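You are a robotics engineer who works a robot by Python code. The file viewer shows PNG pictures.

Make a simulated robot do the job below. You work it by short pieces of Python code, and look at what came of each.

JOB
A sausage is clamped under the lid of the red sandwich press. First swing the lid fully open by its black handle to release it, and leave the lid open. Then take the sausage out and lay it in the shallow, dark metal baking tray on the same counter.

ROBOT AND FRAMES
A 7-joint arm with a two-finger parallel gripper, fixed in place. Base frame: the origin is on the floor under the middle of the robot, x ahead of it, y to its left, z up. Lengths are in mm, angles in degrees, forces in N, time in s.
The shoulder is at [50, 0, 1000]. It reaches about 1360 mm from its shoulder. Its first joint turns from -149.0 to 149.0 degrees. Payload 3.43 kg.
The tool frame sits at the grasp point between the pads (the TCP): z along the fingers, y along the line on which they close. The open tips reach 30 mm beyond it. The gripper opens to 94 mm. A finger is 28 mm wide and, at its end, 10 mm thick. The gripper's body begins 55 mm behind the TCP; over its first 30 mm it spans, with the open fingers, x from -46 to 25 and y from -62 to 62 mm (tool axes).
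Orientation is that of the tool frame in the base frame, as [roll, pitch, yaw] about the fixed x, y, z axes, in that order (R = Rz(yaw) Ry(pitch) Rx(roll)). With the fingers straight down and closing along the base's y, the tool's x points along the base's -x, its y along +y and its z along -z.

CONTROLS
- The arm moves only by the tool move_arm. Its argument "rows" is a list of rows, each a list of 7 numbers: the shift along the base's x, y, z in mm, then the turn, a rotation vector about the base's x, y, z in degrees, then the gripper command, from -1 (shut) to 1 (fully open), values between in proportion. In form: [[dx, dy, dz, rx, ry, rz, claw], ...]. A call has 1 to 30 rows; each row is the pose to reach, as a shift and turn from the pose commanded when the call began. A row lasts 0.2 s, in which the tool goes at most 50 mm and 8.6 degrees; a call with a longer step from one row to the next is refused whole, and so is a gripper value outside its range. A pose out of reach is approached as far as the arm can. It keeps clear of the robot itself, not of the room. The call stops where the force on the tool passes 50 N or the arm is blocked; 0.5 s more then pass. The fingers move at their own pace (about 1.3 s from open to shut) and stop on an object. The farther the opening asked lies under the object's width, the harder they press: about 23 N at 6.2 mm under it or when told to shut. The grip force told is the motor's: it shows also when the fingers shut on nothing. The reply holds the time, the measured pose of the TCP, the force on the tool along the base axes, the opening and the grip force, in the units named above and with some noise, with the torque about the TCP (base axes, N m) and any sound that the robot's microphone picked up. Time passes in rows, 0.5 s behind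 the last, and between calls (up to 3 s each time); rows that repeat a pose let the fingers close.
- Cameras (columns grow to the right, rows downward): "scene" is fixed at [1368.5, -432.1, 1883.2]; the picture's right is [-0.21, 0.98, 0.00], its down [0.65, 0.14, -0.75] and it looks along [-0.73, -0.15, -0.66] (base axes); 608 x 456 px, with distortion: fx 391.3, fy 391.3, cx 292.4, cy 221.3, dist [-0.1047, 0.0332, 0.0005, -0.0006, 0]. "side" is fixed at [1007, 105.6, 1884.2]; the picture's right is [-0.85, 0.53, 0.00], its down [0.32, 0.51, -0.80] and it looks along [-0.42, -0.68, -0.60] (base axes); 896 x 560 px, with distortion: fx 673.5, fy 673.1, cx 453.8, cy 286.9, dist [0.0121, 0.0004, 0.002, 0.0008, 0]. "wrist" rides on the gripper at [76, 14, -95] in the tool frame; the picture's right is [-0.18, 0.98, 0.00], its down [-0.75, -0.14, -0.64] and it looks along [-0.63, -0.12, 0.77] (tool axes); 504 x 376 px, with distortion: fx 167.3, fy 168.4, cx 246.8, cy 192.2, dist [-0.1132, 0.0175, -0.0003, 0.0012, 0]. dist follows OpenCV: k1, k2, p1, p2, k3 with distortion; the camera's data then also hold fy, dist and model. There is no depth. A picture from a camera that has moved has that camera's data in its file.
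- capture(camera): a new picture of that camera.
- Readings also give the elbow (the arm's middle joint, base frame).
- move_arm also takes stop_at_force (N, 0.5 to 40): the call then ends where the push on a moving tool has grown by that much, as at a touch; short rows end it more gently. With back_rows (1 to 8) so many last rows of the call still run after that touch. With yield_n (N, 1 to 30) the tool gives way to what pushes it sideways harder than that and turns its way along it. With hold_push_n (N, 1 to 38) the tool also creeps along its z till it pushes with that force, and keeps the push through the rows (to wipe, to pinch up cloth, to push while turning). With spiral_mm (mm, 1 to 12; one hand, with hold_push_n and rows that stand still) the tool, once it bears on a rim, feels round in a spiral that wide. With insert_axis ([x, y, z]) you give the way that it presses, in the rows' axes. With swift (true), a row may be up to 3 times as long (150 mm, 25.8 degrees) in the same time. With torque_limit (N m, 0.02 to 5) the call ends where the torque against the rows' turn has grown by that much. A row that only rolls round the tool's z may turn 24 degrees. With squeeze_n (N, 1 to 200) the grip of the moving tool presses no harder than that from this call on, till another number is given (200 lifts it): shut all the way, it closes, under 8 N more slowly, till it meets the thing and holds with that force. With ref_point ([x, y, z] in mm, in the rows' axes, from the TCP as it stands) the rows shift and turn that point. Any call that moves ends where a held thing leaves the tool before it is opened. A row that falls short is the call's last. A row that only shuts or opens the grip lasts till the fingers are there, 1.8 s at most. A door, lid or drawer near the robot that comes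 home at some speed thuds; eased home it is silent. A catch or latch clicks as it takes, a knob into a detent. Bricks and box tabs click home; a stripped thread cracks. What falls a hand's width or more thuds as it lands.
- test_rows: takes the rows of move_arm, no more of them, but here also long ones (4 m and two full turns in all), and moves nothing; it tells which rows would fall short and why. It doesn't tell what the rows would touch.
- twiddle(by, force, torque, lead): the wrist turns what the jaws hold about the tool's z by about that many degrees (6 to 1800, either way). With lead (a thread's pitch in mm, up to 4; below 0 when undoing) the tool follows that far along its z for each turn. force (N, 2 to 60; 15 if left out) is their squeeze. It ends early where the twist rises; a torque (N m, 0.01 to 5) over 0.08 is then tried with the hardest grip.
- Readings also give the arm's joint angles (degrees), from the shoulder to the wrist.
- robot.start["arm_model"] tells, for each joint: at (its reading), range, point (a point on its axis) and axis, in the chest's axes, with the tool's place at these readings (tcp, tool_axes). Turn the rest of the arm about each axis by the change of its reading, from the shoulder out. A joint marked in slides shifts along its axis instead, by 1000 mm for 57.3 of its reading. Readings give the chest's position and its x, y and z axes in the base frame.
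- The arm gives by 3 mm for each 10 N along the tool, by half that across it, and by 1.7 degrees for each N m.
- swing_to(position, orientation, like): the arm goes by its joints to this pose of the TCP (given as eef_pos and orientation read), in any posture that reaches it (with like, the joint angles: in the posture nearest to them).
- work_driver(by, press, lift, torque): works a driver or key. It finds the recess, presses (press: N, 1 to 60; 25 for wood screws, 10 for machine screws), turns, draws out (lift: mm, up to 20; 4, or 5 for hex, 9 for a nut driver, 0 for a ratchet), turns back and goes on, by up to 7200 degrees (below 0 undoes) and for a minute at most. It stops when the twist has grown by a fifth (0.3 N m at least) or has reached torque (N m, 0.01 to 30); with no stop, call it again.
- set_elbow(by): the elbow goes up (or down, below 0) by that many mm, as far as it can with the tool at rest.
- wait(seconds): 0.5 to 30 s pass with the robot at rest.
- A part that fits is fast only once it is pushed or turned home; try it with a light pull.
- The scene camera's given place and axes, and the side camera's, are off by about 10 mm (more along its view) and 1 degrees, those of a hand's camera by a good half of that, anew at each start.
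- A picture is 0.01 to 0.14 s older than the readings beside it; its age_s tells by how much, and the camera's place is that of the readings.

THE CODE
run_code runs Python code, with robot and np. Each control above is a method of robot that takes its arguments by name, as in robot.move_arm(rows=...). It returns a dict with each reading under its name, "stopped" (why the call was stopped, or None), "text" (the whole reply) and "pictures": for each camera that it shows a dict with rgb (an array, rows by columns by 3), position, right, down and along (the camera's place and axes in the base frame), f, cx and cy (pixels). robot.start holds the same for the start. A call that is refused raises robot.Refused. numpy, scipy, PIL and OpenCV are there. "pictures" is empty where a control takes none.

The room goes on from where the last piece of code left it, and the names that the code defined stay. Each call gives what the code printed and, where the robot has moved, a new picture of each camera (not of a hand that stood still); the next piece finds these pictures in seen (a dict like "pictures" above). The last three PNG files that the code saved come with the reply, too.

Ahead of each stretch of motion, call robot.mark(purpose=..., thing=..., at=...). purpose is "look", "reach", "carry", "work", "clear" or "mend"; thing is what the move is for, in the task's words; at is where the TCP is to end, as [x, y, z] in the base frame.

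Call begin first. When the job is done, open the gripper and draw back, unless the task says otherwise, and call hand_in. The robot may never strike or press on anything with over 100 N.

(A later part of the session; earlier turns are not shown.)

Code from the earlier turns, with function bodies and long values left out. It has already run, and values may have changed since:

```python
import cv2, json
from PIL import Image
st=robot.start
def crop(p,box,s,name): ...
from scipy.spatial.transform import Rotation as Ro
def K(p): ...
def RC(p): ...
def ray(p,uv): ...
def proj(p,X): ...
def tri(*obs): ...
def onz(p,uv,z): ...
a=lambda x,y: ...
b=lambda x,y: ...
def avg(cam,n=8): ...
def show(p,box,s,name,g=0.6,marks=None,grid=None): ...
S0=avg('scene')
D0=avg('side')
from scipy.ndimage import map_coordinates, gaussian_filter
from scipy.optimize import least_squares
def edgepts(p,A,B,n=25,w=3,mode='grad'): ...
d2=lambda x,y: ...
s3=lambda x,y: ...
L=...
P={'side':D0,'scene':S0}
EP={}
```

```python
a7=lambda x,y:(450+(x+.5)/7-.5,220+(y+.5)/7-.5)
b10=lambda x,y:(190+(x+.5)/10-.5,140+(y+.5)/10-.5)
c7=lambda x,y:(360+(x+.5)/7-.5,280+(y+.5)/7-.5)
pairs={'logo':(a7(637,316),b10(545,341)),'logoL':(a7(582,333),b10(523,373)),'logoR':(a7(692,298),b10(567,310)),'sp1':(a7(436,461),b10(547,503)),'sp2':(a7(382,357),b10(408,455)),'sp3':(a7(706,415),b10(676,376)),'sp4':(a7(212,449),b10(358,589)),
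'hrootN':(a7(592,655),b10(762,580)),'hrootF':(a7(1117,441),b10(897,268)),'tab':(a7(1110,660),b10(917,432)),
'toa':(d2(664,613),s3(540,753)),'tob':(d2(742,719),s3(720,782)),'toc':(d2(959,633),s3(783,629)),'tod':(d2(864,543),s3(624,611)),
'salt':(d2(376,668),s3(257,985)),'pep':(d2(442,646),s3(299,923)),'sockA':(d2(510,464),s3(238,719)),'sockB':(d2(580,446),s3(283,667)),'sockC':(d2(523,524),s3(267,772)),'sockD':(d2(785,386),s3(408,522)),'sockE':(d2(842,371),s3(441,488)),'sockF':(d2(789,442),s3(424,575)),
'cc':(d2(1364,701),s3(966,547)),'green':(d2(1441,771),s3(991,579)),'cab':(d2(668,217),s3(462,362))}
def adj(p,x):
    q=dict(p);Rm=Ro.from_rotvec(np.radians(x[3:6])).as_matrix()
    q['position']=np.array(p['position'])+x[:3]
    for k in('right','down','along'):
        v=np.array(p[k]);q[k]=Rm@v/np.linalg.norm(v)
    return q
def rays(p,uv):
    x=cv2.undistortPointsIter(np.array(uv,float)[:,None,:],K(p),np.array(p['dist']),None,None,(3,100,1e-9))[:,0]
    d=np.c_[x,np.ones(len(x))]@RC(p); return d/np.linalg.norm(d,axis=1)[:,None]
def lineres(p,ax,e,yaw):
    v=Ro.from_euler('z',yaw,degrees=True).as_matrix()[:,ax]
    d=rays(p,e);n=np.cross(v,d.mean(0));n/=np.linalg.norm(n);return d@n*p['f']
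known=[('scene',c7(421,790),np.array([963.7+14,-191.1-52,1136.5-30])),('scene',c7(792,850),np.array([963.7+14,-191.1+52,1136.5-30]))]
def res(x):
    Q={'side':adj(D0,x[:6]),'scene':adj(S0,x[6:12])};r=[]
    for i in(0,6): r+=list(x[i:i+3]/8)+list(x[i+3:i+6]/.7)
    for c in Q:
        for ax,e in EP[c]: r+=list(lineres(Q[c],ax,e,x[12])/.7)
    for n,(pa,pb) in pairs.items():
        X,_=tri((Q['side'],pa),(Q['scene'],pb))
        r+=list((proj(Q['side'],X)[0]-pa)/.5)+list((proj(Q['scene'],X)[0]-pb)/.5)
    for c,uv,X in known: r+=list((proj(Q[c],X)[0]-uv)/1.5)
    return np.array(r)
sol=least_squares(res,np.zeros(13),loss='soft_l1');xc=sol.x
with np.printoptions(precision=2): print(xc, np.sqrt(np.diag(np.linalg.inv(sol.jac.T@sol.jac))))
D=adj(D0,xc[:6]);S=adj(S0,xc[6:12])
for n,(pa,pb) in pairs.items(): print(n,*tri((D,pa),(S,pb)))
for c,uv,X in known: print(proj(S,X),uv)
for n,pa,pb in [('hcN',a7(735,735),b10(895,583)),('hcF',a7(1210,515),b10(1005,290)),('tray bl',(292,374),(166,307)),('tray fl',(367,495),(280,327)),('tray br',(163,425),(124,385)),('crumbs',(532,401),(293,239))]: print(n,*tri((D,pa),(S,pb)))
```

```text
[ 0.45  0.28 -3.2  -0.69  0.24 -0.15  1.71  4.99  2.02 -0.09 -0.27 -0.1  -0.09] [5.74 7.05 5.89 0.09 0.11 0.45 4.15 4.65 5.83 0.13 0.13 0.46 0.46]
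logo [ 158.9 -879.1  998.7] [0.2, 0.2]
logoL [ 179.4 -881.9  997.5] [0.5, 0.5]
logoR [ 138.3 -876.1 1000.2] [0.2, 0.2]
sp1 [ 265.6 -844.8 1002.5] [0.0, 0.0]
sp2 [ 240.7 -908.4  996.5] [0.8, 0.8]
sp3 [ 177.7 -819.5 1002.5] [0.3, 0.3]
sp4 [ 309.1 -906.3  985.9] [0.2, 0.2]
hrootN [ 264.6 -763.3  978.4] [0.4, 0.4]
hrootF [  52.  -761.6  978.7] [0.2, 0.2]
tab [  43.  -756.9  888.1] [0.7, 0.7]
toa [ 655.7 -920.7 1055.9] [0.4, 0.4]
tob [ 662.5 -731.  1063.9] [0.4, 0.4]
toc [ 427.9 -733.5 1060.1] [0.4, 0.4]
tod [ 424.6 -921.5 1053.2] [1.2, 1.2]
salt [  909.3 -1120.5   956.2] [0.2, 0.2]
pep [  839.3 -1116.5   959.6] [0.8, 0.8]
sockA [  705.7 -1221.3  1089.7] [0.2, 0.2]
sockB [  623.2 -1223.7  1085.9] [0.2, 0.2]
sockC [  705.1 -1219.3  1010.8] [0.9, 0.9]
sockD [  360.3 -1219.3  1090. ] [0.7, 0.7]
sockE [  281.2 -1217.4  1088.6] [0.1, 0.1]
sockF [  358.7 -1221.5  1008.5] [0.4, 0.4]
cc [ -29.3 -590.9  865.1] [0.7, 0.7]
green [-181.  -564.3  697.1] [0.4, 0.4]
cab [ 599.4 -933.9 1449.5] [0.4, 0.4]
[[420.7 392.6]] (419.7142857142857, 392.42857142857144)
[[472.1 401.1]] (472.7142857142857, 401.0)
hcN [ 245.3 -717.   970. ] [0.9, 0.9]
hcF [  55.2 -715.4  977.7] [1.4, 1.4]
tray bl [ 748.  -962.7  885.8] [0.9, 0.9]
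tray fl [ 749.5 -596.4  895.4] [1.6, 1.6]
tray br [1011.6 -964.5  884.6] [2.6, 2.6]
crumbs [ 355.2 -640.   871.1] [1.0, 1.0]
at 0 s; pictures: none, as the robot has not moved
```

```python
from scipy.interpolate import CubicSpline
from scipy.spatial.transform import Slerp
R0=Ro.from_euler('xyz',[180,0,180],degrees=True)
def Rp(pitch,yaw=0): # fingers toward -y, 'pitch' degrees below level
    return Ro.from_euler('z',yaw,degrees=True)*Ro.from_euler('x',-(90-pitch),degrees=True)*R0
print(Rp(25).as_matrix())
cmd={'p':np.array([963.7,-191.1,1136.5]),'R':R0,'w':94}
G=lambda w: float(np.clip(2*w/94-1,-1,1))
def torows(poses):
    return [[*map(float,p-cmd['p']),*map(float,np.degrees((R*cmd['R'].inv()).as_rotvec())),G(w)] for p,R,w in poses]
def steps(poses):
    ps=[cmd['p']]+[p for p,_,_ in poses];Rs=[cmd['R']]+[R for _,R,_ in poses]
    return max(np.linalg.norm(np.diff(ps,axis=0),axis=1)),max(np.degrees((Rs[i+1]*Rs[i].inv()).magnitude()) for i in range(len(poses)))
def go(poses,**k):
    r=robot.move_arm(rows=torows(poses),**k)
    if r['stopped'] is None: cmd.update(p=np.array(poses[-1][0],float),R=poses[-1][1],w=poses[-1][2])
    else: cmd.update(p=np.array(r['eef_pos'],float),R=Ro.from_euler('xyz',r['orientation'],degrees=True),w=poses[-1][2])
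    print(r['text']);return r
def ease(n,a=.22):
    t=(np.arange(n)+.5)/n;v=np.minimum(1,np.minimum(t,1-t)/a);v=np.sin(v*np.pi/2);return np.cumsum(v)/v.sum()
SH=np.array([50,0,1000.])
def wrist(p,R): return p-200*R.as_matrix()[:,2]
H=np.array([158,-713,979.])
Rg=Rp(27);zg=Rg.as_matrix()[:,2]
pre=H-62*zg
print(pre,np.linalg.norm(wrist(pre,Rg)-SH))
def bez(Ps,n=400):
    from math import comb
    t=np.linspace(0,1,n)[:,None];m=len(Ps)-1
    c=sum(comb(m,i)*t**i*(1-t)**(m-i)*np.array(Ps[i],float) for i in range(m+1))
    s=np.r_[0,np.cumsum(np.linalg.norm(np.diff(c,axis=0),axis=1))]
    return (lambda f: np.array([np.interp(f*s[-1],s,c[:,k]) for k in range(3)])),s[-1]
cv,Ln=bez([cmd['p'],[720,-470,1115],[380,-635,1050],pre])
sl=Slerp([0,1],Ro.concatenate([cmd['R'],Rg]))
poses=[(cv(f),sl(f),94+(54-94)*f) for f in ease(25)]
print(Ln,steps(poses))
for p,R,w in poses[10:]: print(p,p+30*R.as_matrix()[:,2],round(np.linalg.norm(wrist(p,R)-SH)))
print(robot.test_rows(rows=torows(poses))['text'])
for z in (930,950,970): print(onz(S,b10(300,300),z),onz(S,b10(195,470),z))
```

```text
[[-1.   0.   0. ]
 [ 0.   0.4 -0.9]
 [-0.  -0.9 -0.4]]
[ 158.  -657.8 1007.1] 501.23004601260834
Traceback (most recent call last):
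  File "code6", line 36, in <module>
    poses=[(cv(f),sl(f),94+(54-94)*f) for f in ease(25)]
                  ~~^^^
ValueError: Interpolation times must be within the range [0, 1], both inclusive.
at 0 s; pictures: none, as the robot has not moved
```

```python
def ease(n,a=.22):
    t=(np.arange(n)+.5)/n;v=np.minimum(1,np.minimum(t,1-t)/a);v=np.sin(v*np.pi/2);return np.clip(np.cumsum(v)/v.sum(),0,1)
Rg=Rp(30);zg=Rg.as_matrix()[:,2];pre=H-60*zg
cv,Ln=bez([cmd['p'],[720,-470,1115],[380,-635,1050],pre])
sl=Slerp([0,1],Ro.concatenate([cmd['R'],Rg]))
poses=[(cv(f),sl(f),94+(54-94)*f) for f in ease(25)]
print(Ln,steps(poses))
for p,R,w in poses[10:]: print(p,p+30*R.as_matrix()[:,2],round(np.linalg.norm(wrist(p,R)-SH)))
print(robot.test_rows(rows=torows(poses))['text'])
for z in (930,950,970): print(onz(S,b10(300,300),z),onz(S,b10(195,470),z))
```

```text
960.0014124236211 (np.float64(45.654746651859185), np.float64(2.8535183204370944))
[ 655.4 -458.7 1096.8] [ 655.4 -471.7 1069.7] 763
[ 617.2 -483.1 1090.7] [ 617.2 -497.4 1064.3] 737
[ 578.4 -506.3 1084.4] [ 578.4 -521.9 1058.8] 711
[ 539.  -528.4 1077.8] [ 539.  -545.3 1053. ] 686
[ 499.  -549.3 1070.9] [ 499.  -567.4 1047. ] 662
[ 458.4 -568.9 1063.8] [ 458.4 -588.2 1040.8] 639
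[ 417.2 -587.2 1056.5] [ 417.2 -607.6 1034.5] 616
[ 375.4 -604.  1049. ] [ 375.4 -625.5 1028.1] 595
[ 333.1 -619.4 1041.3] [ 333.1 -641.8 1021.5] 575
[ 290.3 -633.  1033.5] [ 290.3 -656.4 1014.8] 557
[ 248.7 -644.2 1025.8] [ 248.7 -668.6 1008.2] 541
[ 211.8 -652.5 1019. ] [ 211.8 -677.5 1002.4] 528
[ 182.8 -657.6 1013.6] [ 182.8 -683.2  997.9] 519
[ 164.3 -660.3 1010.2] [ 164.3 -686.1  995. ] 513
[ 158. -661. 1009.] [ 158. -687.  994.] 511
every row is in reach
[   56.4 -1027.9   930. ] [  182.1 -1028.    930. ]
[   83.9 -1015.3   950. ] [  206.9 -1015.4   950. ]
[  111.4 -1002.7   970. ] [  231.8 -1002.8   970. ]
at 0 s; pictures: scene, wrist, side
```

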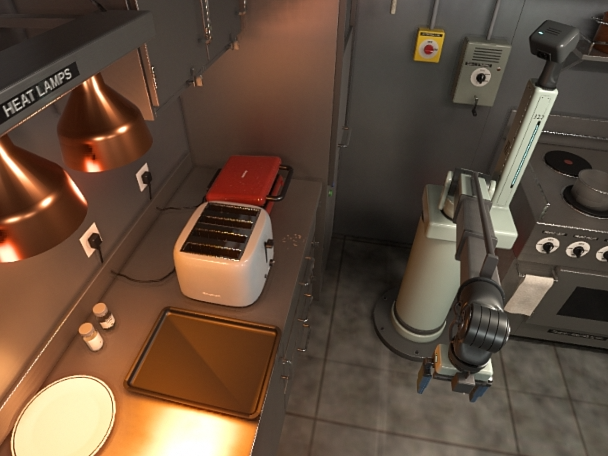

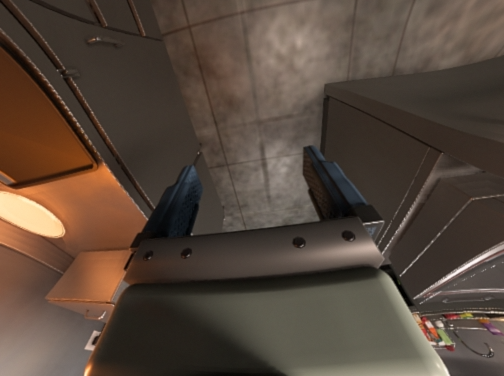

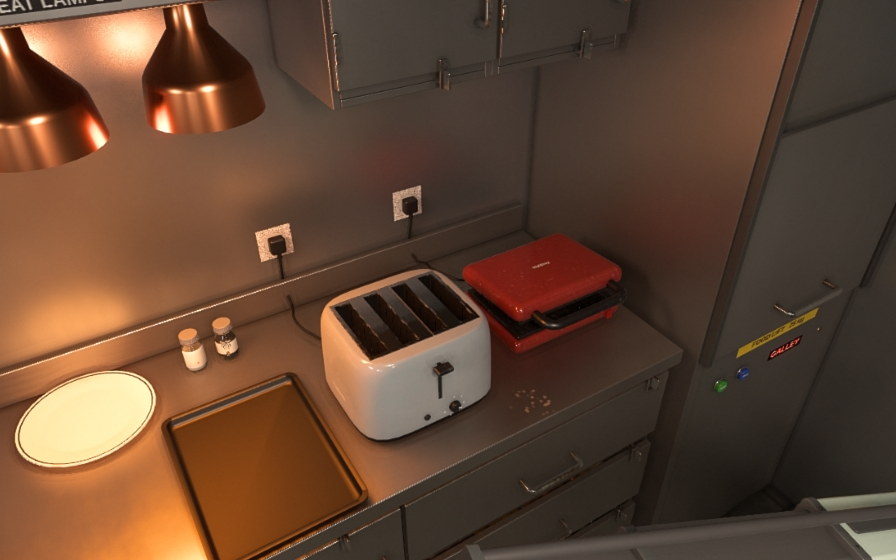

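```python
robot.mark(purpose='reach',thing='black handle of the sandwich press lid',at=[float(v) for v in H-6*zg])
r=go(poses)
S1=adj(avg('scene'),xc[6:12]);D1=adj(avg('side'),xc[:6]);W1=avg('wrist');r1=r
def toolpts(r,pts):
    Rm=Ro.from_euler('xyz',r['orientation'],degrees=True).as_matrix();return np.array(r['eef_pos'])+np.array(pts,float)@Rm.T
def tips(r):
    h=r['opening']/2;return toolpts(r,[[sx*14,sy*(h+t),30] for sx in(-1,1) for sy in(-1,1) for t in (0,10)])
bar=np.array([H+[dx,0,0] for dx in range(-90,91,15)])
show(W1,(0,0,504,376),3,'a.png',0.6,proj(W1,np.vstack([tips(r),bar])))
show(D1,(520,240,700,380),7,'b.png',0.55,proj(D1,np.vstack([tips(r),bar])))
show(S1,(240,140,350,220),10,'c.png',0.55,proj(S1,np.vstack([tips(r),bar])))
```

```text
t: 5.7
eef_pos: [157.7, -661.1, 1008.5]
orientation: [-119.9, 0.3, -180.0]
ft_force: [0.1, 0.0, -1.4]
ft_torque: [0.0, -0.02, -0.02]
opening: 54.0
gripper_force: 0.2
joint angles: [77.6, 102.3, 0.5, 0.1, -15.4, -43.8, -72.3]
elbow: [134.6, -392.9, 1086.6]
joints allow a turn about the tool's z of: [240.0, -100.0]
chest position: [0.6, -0.3, 1000.1]
chest axes: [[1.0, 0.0, 0.0], [0.0, 1.0, 0.0], [0.0, 0.0, 1.0]]
at 6 s; pictures: scene, wrist, side, a.png, b.png, c.png
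```

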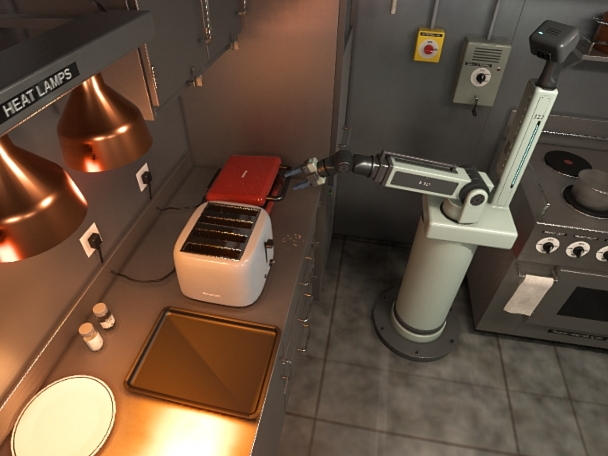

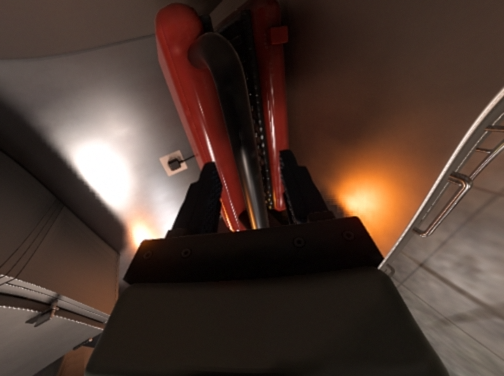

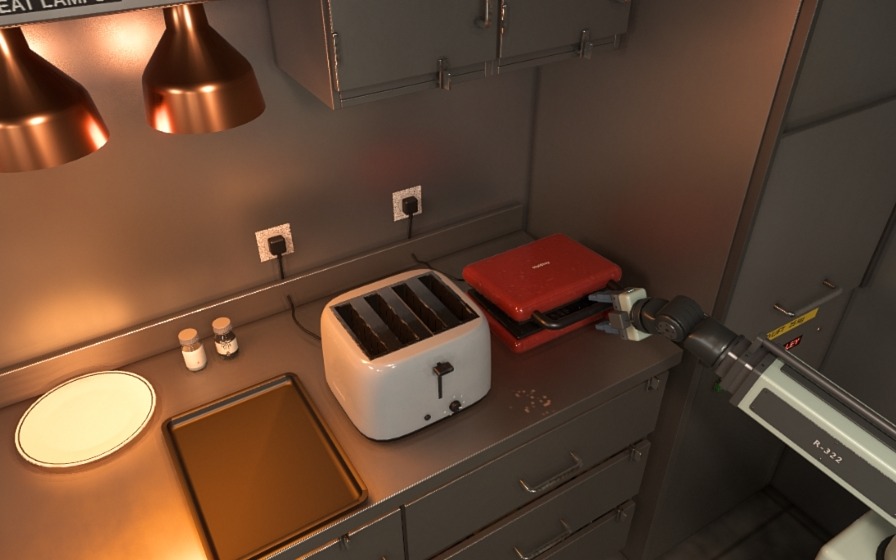

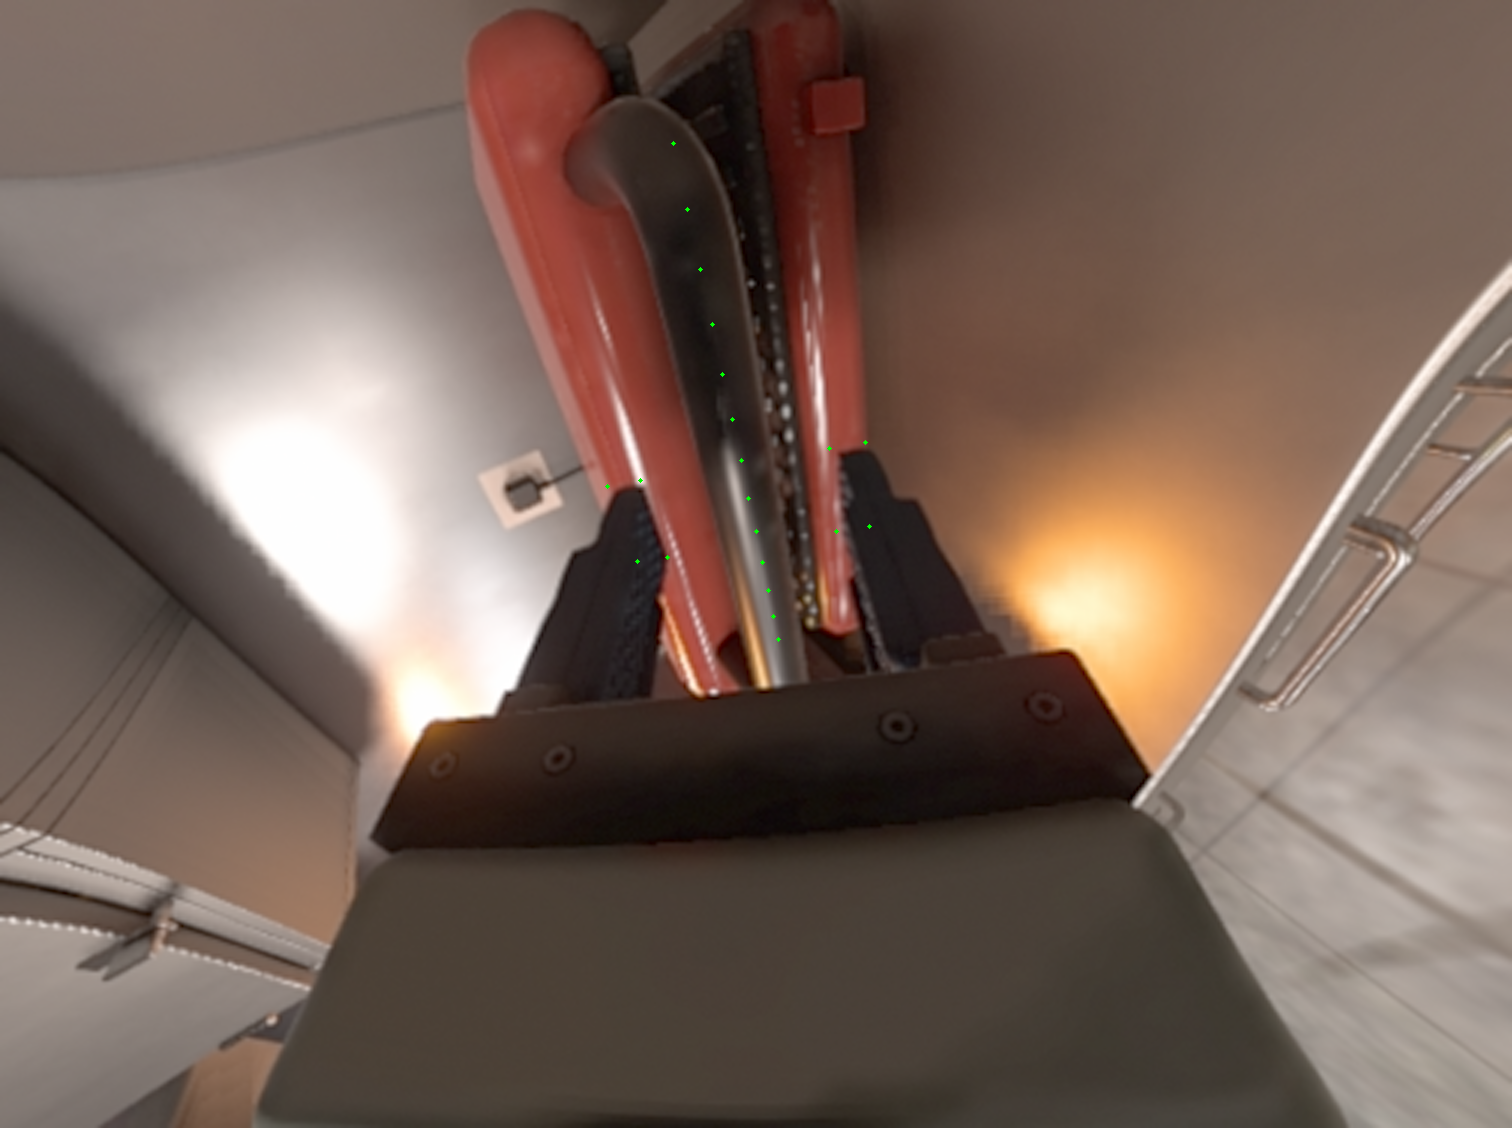

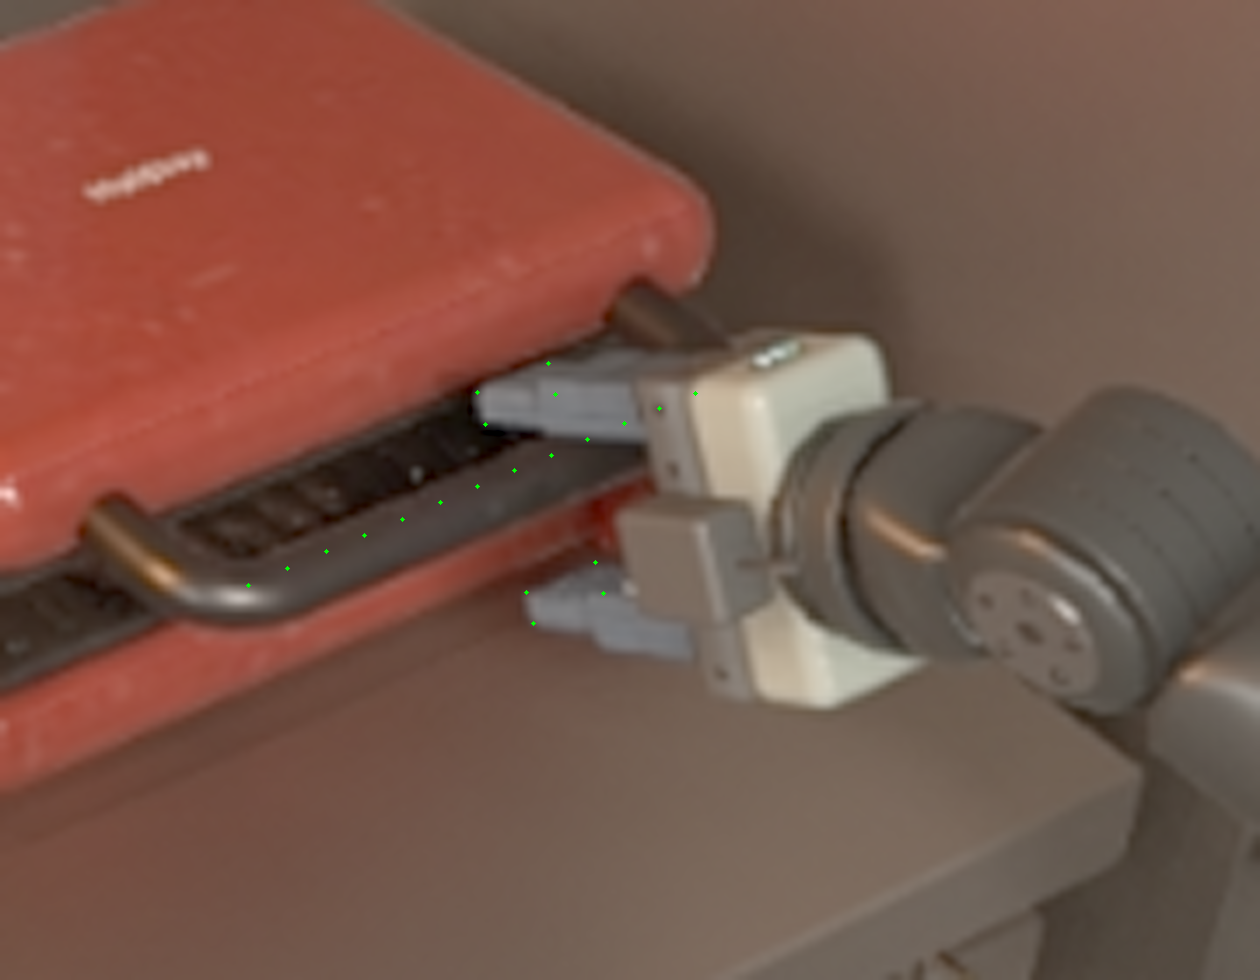

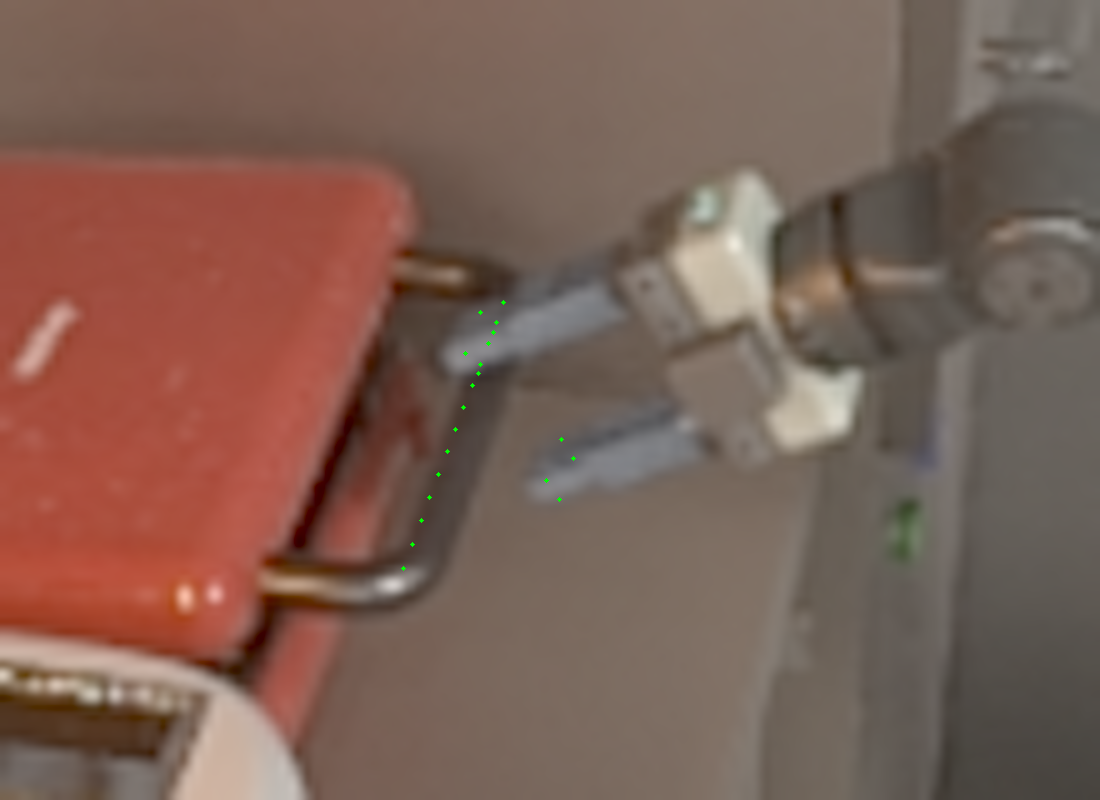

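```python
def zc(x0,y0,s): return lambda x,y:(x0+(x+.5)/s-.5,y0+(y+.5)/s-.5)
sd=zc(520,240,7);sc=zc(240,140,10);w3=zc(0,0,3)
tp=lambda sy:toolpts(r1,[[-13,sy*32,29]])[0]
known+=[('side',sd(480,408),tp(-1)),('side',sd(528,607),tp(1)),('scene',sc(452,361),tp(-1)),('scene',sc(538,490),tp(1))]
def res(x):
    Q={'side':adj(D0,x[:6]),'scene':adj(S0,x[6:12])};r=[]
    for i in(0,6): r+=list(x[i:i+3]/8)+list(x[i+3:i+6]/.7)
    for c in Q:
        for ax,e in EP[c]: r+=list(lineres(Q[c],ax,e,x[12])/.9)
    for n,(pa,pb) in pairs.items():
        X,_=tri((Q['side'],pa),(Q['scene'],pb))
        r+=list((proj(Q['side'],X)[0]-pa)/.5)+list((proj(Q['scene'],X)[0]-pb)/.5)
    for c,uv,X in known: r+=list((proj(Q[c],X)[0]-uv)/.5)
    return np.array(r)
sol=least_squares(res,xc,loss='soft_l1');xc=sol.x
with np.printoptions(precision=2): print(xc)
D=adj(D0,xc[:6]);S=adj(S0,xc[6:12])
for c,uv,X in known: print(c,proj({'side':D,'scene':S}[c],X)[0]-uv)
for n in ('logo','hrootN','hrootF','tab','cc','cab','toc','tob','sp1','sp2'): print(n,*tri((D,pairs[n][0]),(S,pairs[n][1])))
# bar silhouettes
sil=[(W1,[w3(650,260),w3(682,400),w3(717,545),w3(745,670)]),(W1,[w3(742,270),w3(766,420),w3(785,545),w3(803,670)]),
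 (D,[a7(800,680),a7(950,613),a7(1100,545)]),(D,[a7(850,737),a7(1000,668),a7(1150,598)]),(S,[b10(975,350),b10(945,440),b10(915,530)]),(S,[b10(1017,350),b10(987,440),b10(957,530)])]
def rb(x):
    u=np.array([1,x[3],0]);u/=np.linalg.norm(u);c=np.array([158,x[0],x[1]]);r=[]
    for p,uvs in sil:
        for uv in uvs:
            o,d=ray(p,uv);n=np.cross(u,d);n/=np.linalg.norm(n);r.append((abs((c-o)@n)-x[2])*(2 if p is W1 else 1))
    return r
s=least_squares(rb,[-708,980,11,0]);print(s.x,s.x[3],s.fun)
for z in (940,950,960,970): print(onz(S,b10(300,300),z),onz(S,b10(195,470),z))
print('plate corner',tri((D,a7(480,828)),(W1,w3(812,625))),'tab',tri((D,a7(1115,662)),(W1,w3(840,105))))
```

```text
[ 4.23 -2.66 -3.85 -0.72  0.27 -0.47  0.38  4.03  0.71 -0.13 -0.21 -0.46 -0.41]
scene [0.6 0.3]
scene [-0.9 -0.1]
side [-0.  -0.3]
side [ 0.1 -0.1]
scene [0.4 0.4]
scene [-0.   0.1]
logo [ 164.3 -869.  1006.7] [0.3, 0.3]
hrootN [ 269.6 -755.   986.2] [0.5, 0.5]
hrootF [  59.1 -751.9  986.9] [0.2, 0.2]
tab [  50.3 -747.2  897.1] [0.7, 0.7]
cc [ -20.4 -582.2  874.3] [0.6, 0.6]
cab [ 600.7 -926.2 1452.9] [0.5, 0.5]
toc [ 431.6 -726.5 1066.9] [0.5, 0.5]
tob [ 664.2 -725.6 1070.4] [0.5, 0.5]
sp1 [ 270.2 -835.8 1010.1] [0.1, 0.1]
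sp2 [ 245.2 -898.6 1004.3] [0.7, 0.7]
[-697.4  988.4   10.7   -0. ] -0.011907974868700506 [-2.5 -0.5  1.6  6.3  2.4  1.8  1.  -0.5 -1.8 -0.7  0.7  1.8  0.6 -1.  -0.5 -2.5 -4.3 -5.3 -3.8 -2.4]
[   63.6 -1015.1   940. ] [  188.1 -1015.9   940. ]
[   77.4 -1008.8   950. ] [  200.7 -1009.7   950. ]
[   91.2 -1002.6   960. ] [  213.2 -1003.4   960. ]
[ 105.1 -996.4  970. ] [ 225.7 -997.2  970. ]
plate corner (array([ 306.2, -757.9,  933.4]), [0.7, 0.7]) tab (array([  63.6, -733. ,  909.9]), [0.6, 0.6])
at 6 s; pictures: none, as the robot has not moved
```

```python
S1r=avg('scene',12);D1r=avg('side',12);W1=avg('wrist',12)
show(W1,(140,0,320,240),6,'a.png',0.45)
show(D1r,(575,275,675,350),13,'b.png',0.55)
show(S1r,(270,145,345,200),16,'c.png',0.55)
```

```text
at 6 s; pictures: a.png, b.png, c.png
```

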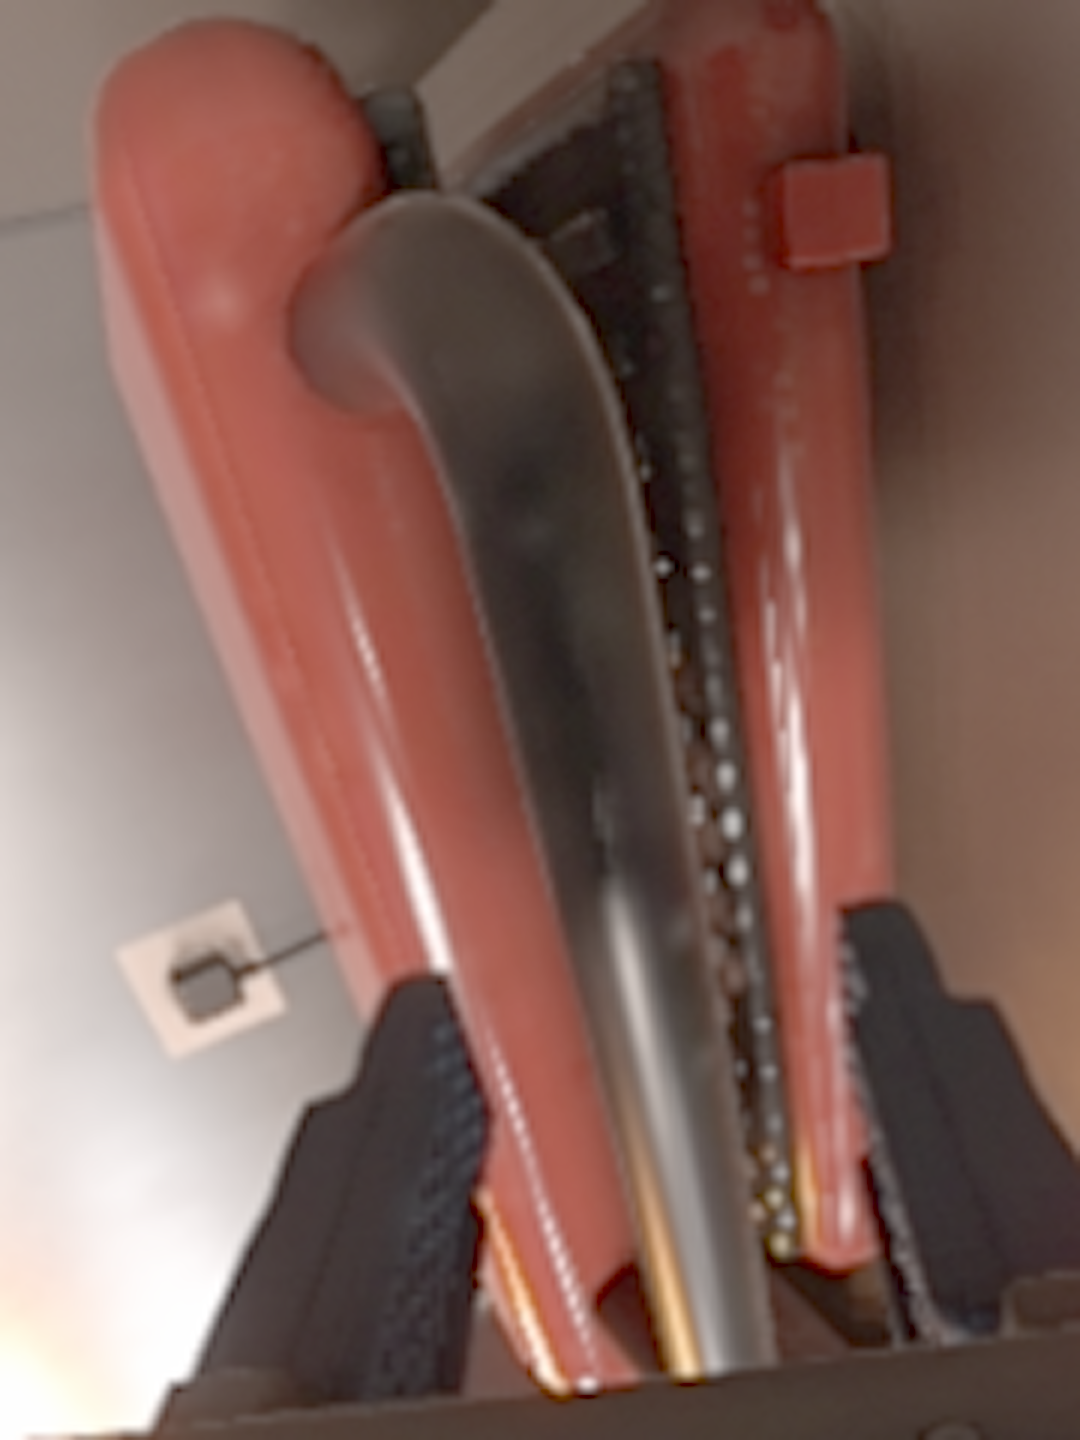

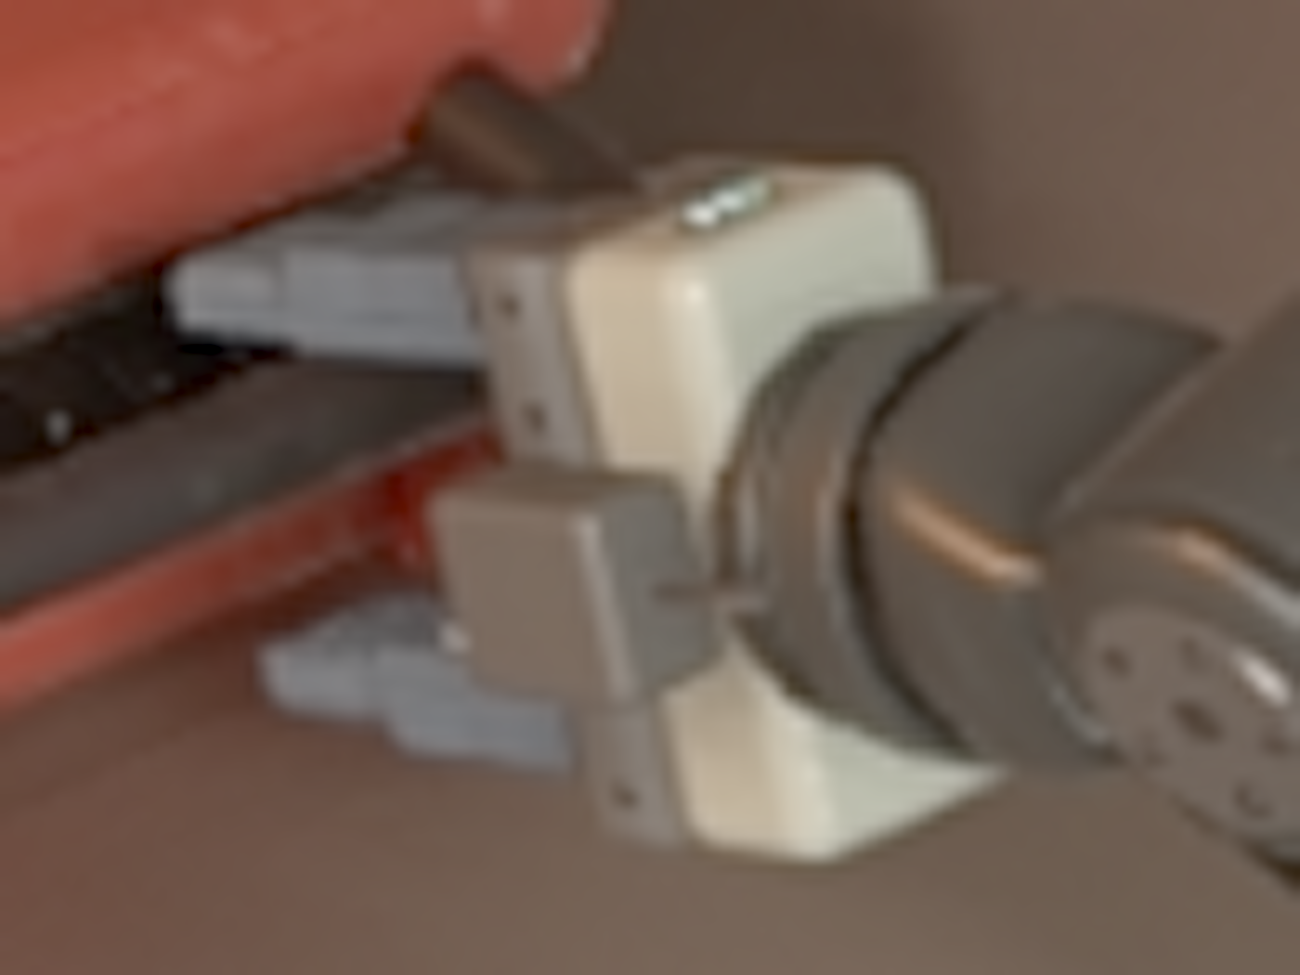

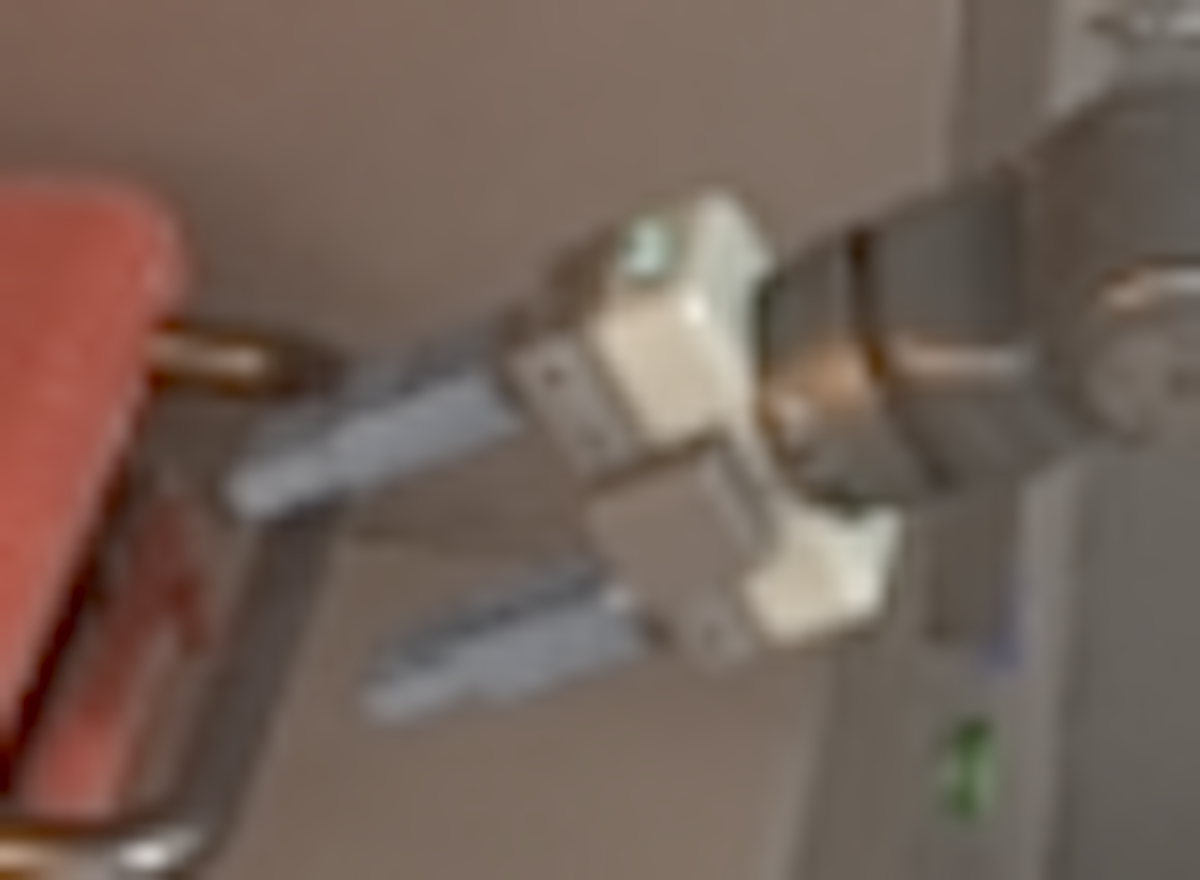

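```python
wa=zc(140,0,6);sb=zc(575,275,13);scc=zc(270,145,16)
def wadj(p,r,x):
    Rt=Ro.from_euler('xyz',r['orientation'],degrees=True).as_matrix()
    return adj(p,np.r_[Rt@x[:3],Rt@x[3:6]])
wtr={'sockD':wa(176,1060),'sockE':wa(115,952),'sockF':wa(288,1010),'tab':wa(836,210),'hrootF':wa(352,335)}
pairs['tab']=(a7(1116,660),b10(921,432))
Rt1=Ro.from_euler('xyz',r1['orientation'],degrees=True).as_matrix()
wc=np.array(r1['eef_pos'])-200*Rt1[:,2];bo=(wc-SH)/np.linalg.norm(wc-SH);ax6=np.cross(bo,Rt1[:,2]);ax6/=np.linalg.norm(ax6);ax6*=np.sign(ax6[0])
sil=[('wrist',[wa(462,540),wa(522,780),wa(588,1020),wa(645,1260)]),('wrist',[wa(648,540),wa(690,780),wa(728,1020),wa(765,1260)]),
 ('side',[a7(800,680),a7(950,613),a7(1100,545)]),('side',[a7(850,737),a7(1000,668),a7(1150,598)]),('scene',[b10(975,350),b10(945,440),b10(915,530)]),('scene',[b10(1017,350),b10(987,440),b10(957,530)])]
def res2(x,vb=False):
    Q={'side':adj(D0,x[:6]),'scene':adj(S0,x[6:12]),'wrist':wadj(W1,r1,x[13:19])};r=[]
    for i in(0,6): r+=list(x[i:i+3]/8)+list(x[i+3:i+6]/.7)
    r+=list(x[13:16]/4)+list(x[16:19]/.4)
    for c in EP:
        for ax,e in EP[c]: r+=list(lineres(Q[c],ax,e,x[12])/1.0)
    def add(n,v,s):
        r.extend(np.ravel(v)/s)
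        if vb: print(n,np.ravel(v))
    for n,(pa,pb) in pairs.items():
        obs=[(Q['side'],pa),(Q['scene'],pb)]+([(Q['wrist'],wtr[n])] if n in wtr else [])
        X,_=tri(*(obs+obs[2:]*3))
        add((n,X),[proj(p,X)[0]-uv for p,uv in obs],.6)
    obs=[(Q['side'],a7(478,824)),(Q['wrist'],wa(782,1245))];X,_=tri(*obs);add(('plate',X),[proj(p,X)[0]-uv for p,uv in obs],.6)
    T=lambda *v:toolpts(r1,[v])[0]
    A,B1,B2,C,E=x[19:24]
    kn=known[:2]+[('side',sb(170,300),T(-13,-32,30)),('side',sb(265,672),T(-13,32,30)),('scene',scc(235,500),T(-13,-32,30)),('scene',scc(372,702),T(-13,32,30)),('wrist',wa(420,975),T(13,-32,30)),('wrist',wa(875,903),T(13,32,30)),
     ('side',sb(508,305),T(-A,-B1,C)),('side',sb(535,418),T(-A,-B2,C)),('side',sb(625,795),T(-A,B1,C)),('scene',scc(555,378),T(-A,-B1,C)),('scene',scc(592,437),T(-A,-B2,C)),('scene',scc(711,632),T(-A,B1,C)),
     ('wrist',w3(442,765),T(A,-B1,C)),('wrist',w3(558,758),T(A,-B2,C)),('wrist',w3(896,726),T(A,B2,C)),('wrist',w3(1045,706),T(A,B1,C)),('side',sb(1193,718),wc+E*ax6),('scene',sc(1040,288),wc+E*ax6)]
    for c,uv,X in kn: add(c,proj(Q[c],X)[0]-uv,.5)
    u=np.array([1,x[27],0]);u/=np.linalg.norm(u);cc=np.array([160,x[24],x[25]])
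    for c,uvs in sil:
        v=[]
        for uv in uvs:
            o,d=ray(Q[c],uv);n=np.cross(u,d);n/=np.linalg.norm(n);v.append(abs((cc-o)@n)-x[26])
        add('sil '+c,v,{'wrist':.5,'side':1.5,'scene':2.5}[c])
    return np.array(r)
x0=np.r_[xc,np.zeros(6),22,50,30,-65,45,-703,983,11,0]
sol=least_squares(res2,x0,loss='soft_l1',x_scale='jac');x2=sol.x
res2(x2,True)
with np.printoptions(precision=3): print(x2,np.sqrt(np.diag(np.linalg.inv(sol.jac.T@sol.jac))))
D=adj(D0,x2[:6]);S=adj(S0,x2[6:12])
for z in (940,950,960,970): print(onz(S,b10(300,300),z),onz(S,b10(195,470),z))
```

```text
('logo', array([ 168.9, -865.3, 1010.1])) [-0.   0.1 -0.  -0.1]
('logoL', array([ 189. , -868.2, 1008.8])) [-0.1  0.2 -0.  -0.1]
('logoR', array([ 148.7, -862.2, 1011.6])) [-0.   0.1 -0.  -0.1]
('sp1', array([ 273.8, -832.5, 1013.2])) [-0.   0.1 -0.  -0. ]
('sp2', array([ 249.2, -894.9, 1007.6])) [ 0.1 -0.3  0.   0.2]
('sp3', array([ 187.5, -806.8, 1013.6])) [ 0.  -0.1  0.   0.1]
('sp4', array([ 316.4, -893.3,  996.9])) [-0.   0.1 -0.  -0.1]
('hrootN', array([ 273. , -752.2,  989.3])) [-0.1  0.3 -0.1 -0.2]
('hrootF', array([  65.3, -748.2,  991.6])) [-0.2  0.   0.  -0.1  0.1 -0. ]
('tab', array([  60.3, -740.1,  906.6])) [-0.8 -0.4  0.3 -0.1  0.3 -0.2]
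('toa', array([ 657.8, -910.2, 1064.8])) [-0.1  0.3 -0.1 -0.2]
('tob', array([ 665.1, -723.5, 1071.9])) [-0.1  0.4 -0.1 -0.3]
('toc', array([ 433.7, -724.2, 1068.9])) [-0.1  0.4 -0.1 -0.2]
('tod', array([ 430. , -909.3, 1062.9])) [-0.1  0.6 -0.1 -0.4]
('salt', array([  907.6, -1107.9,   967.4])) [ 0. -0.  0.  0.]
('pep', array([  838.6, -1103.6,   970.7])) [ 0.2 -0.5  0.1  0.3]
('sockA', array([  706.5, -1205.8,  1099.5])) [-0.   0.1 -0.  -0.1]
('sockB', array([  625.1, -1207.6,  1095.9])) [ 0.  -0.1  0.   0.1]
('sockC', array([  705.9, -1203.7,  1021.9])) [ 0.1 -0.4  0.1  0.3]
('sockD', array([  366.7, -1201.5,  1098.9])) [-0.1  0.3  0.1  0.7 -0.2 -0. ]
('sockE', array([  287.6, -1199.4,  1099.3])) [ 0.2 -0.3 -0.  -0.1  0.1  0. ]
('sockF', array([  366.6, -1201.5,  1021.1])) [-0.3  0.   0.2  0.4 -0.1 -0. ]
('cc', array([ -14.8, -580. ,  878.8])) [ 0.1 -0.2  0.   0.1]
('green', array([-163.1, -552.7,  714.4])) [-0.   0.2 -0.  -0.1]
('cab', array([ 602. , -923.2, 1453.3])) [-0.1  0.6 -0.1 -0.4]
('plate', array([ 304.1, -763. ,  931.6])) [-0.1 -0.8  0.9  0.1]
scene [0.5 0.3]
scene [-0.9 -0.1]
side [ 0.6 -0.1]
side [ 0.3 -0.1]
scene [0.3 0.3]
scene [-0.1  0.3]
wrist [0.3 0.1]
wrist [-1.  -0.2]
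side [-0.1 -0. ]
side [-0.1 -0.2]
side [-0.2 -0.4]
scene [-0.  0.]
scene [-0.1  0.1]
scene [0.1 0.4]
wrist [ 0.2 -0. ]
wrist [-0.1  0. ]
wrist [-0.1  0. ]
wrist [0.2 0.1]
side [0.4 0.2]
scene [-0.2  0.2]
sil wrist [-0.   0.2 -0.3  0.6]
sil wrist [ 0.1  0.3  0.1 -0.1]
sil side [-0.6 -0.3  0.4]
sil side [ 0.  -0.5 -1.3]
sil scene [-2.3 -3.2 -4.1]
sil scene [-3.9 -3.5 -3.1]
[   1.456   -2.819   -3.546   -0.688    0.213   -0.356   -0.06     4.731   -2.125   -0.145   -0.136   -0.506   -0.376   -1.238   -1.75    -0.629    0.129
    0.922   -0.219   23.631   39.254   21.464  -63.283   36.176 -696.168  989.405   10.995    0.006] [4.367 2.918 4.181 0.101 0.128 0.178 1.646 3.536 3.969 0.15  0.135 0.118 0.184 1.356 0.364 1.162 0.139 0.483 0.183 1.085 0.628 0.371 1.063 1.461 1.621 0.893
 0.239 0.011]
[   63. -1013.   940.] [  187.6 -1013.8   940. ]
[   76.8 -1006.8   950. ] [  200.1 -1007.6   950. ]
[   90.7 -1000.5   960. ] [  212.7 -1001.3   960. ]
[ 104.6 -994.3  970. ] [ 225.2 -995.1  970. ]
at 6 s; pictures: none, as the robot has not moved
```

```python
H=np.array([168,-696.2,989.4]);gp=H-3*zg
robot.mark(purpose='reach',thing='black handle of the sandwich press lid',at=[float(v) for v in gp])
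p0=cmd['p'].copy()
poses=[(p0+(gp-p0)*f,Rg,w) for f,w in zip((.25,.65,.92,1),(54,52,48,42))]+[(gp,Rg,18.5)]
r=go(poses)
W2=wadj(avg('wrist',4),r,x2[13:19]);show(W2,(100,0,400,280),4,'a.png',0.5,proj(W2,[H+[dx,0,0] for dx in range(-90,91,15)]))
```

```text
t: 7.2
eef_pos: [166.2, -694.6, 991.8]
orientation: [-119.9, 0.1, 180.0]
ft_force: [-1.2, -1.2, 1.6]
ft_torque: [-0.03, 0.04, 0.04]
opening: 26.3
gripper_force: 17.3
joint angles: [77.4, 99.6, 1.4, 1.0, -16.6, -41.2, -70.9]
elbow: [146.6, -424.7, 1075.5]
joints allow a turn about the tool's z of: [240.0, -100.0]
chest position: [0.6, -0.3, 1000.1]
chest axes: [[1.0, 0.0, 0.0001], [0.0, 1.0, 0.0], [-0.0001, 0.0, 1.0]]
at 7 s; pictures: scene, wrist, side, a.png
```

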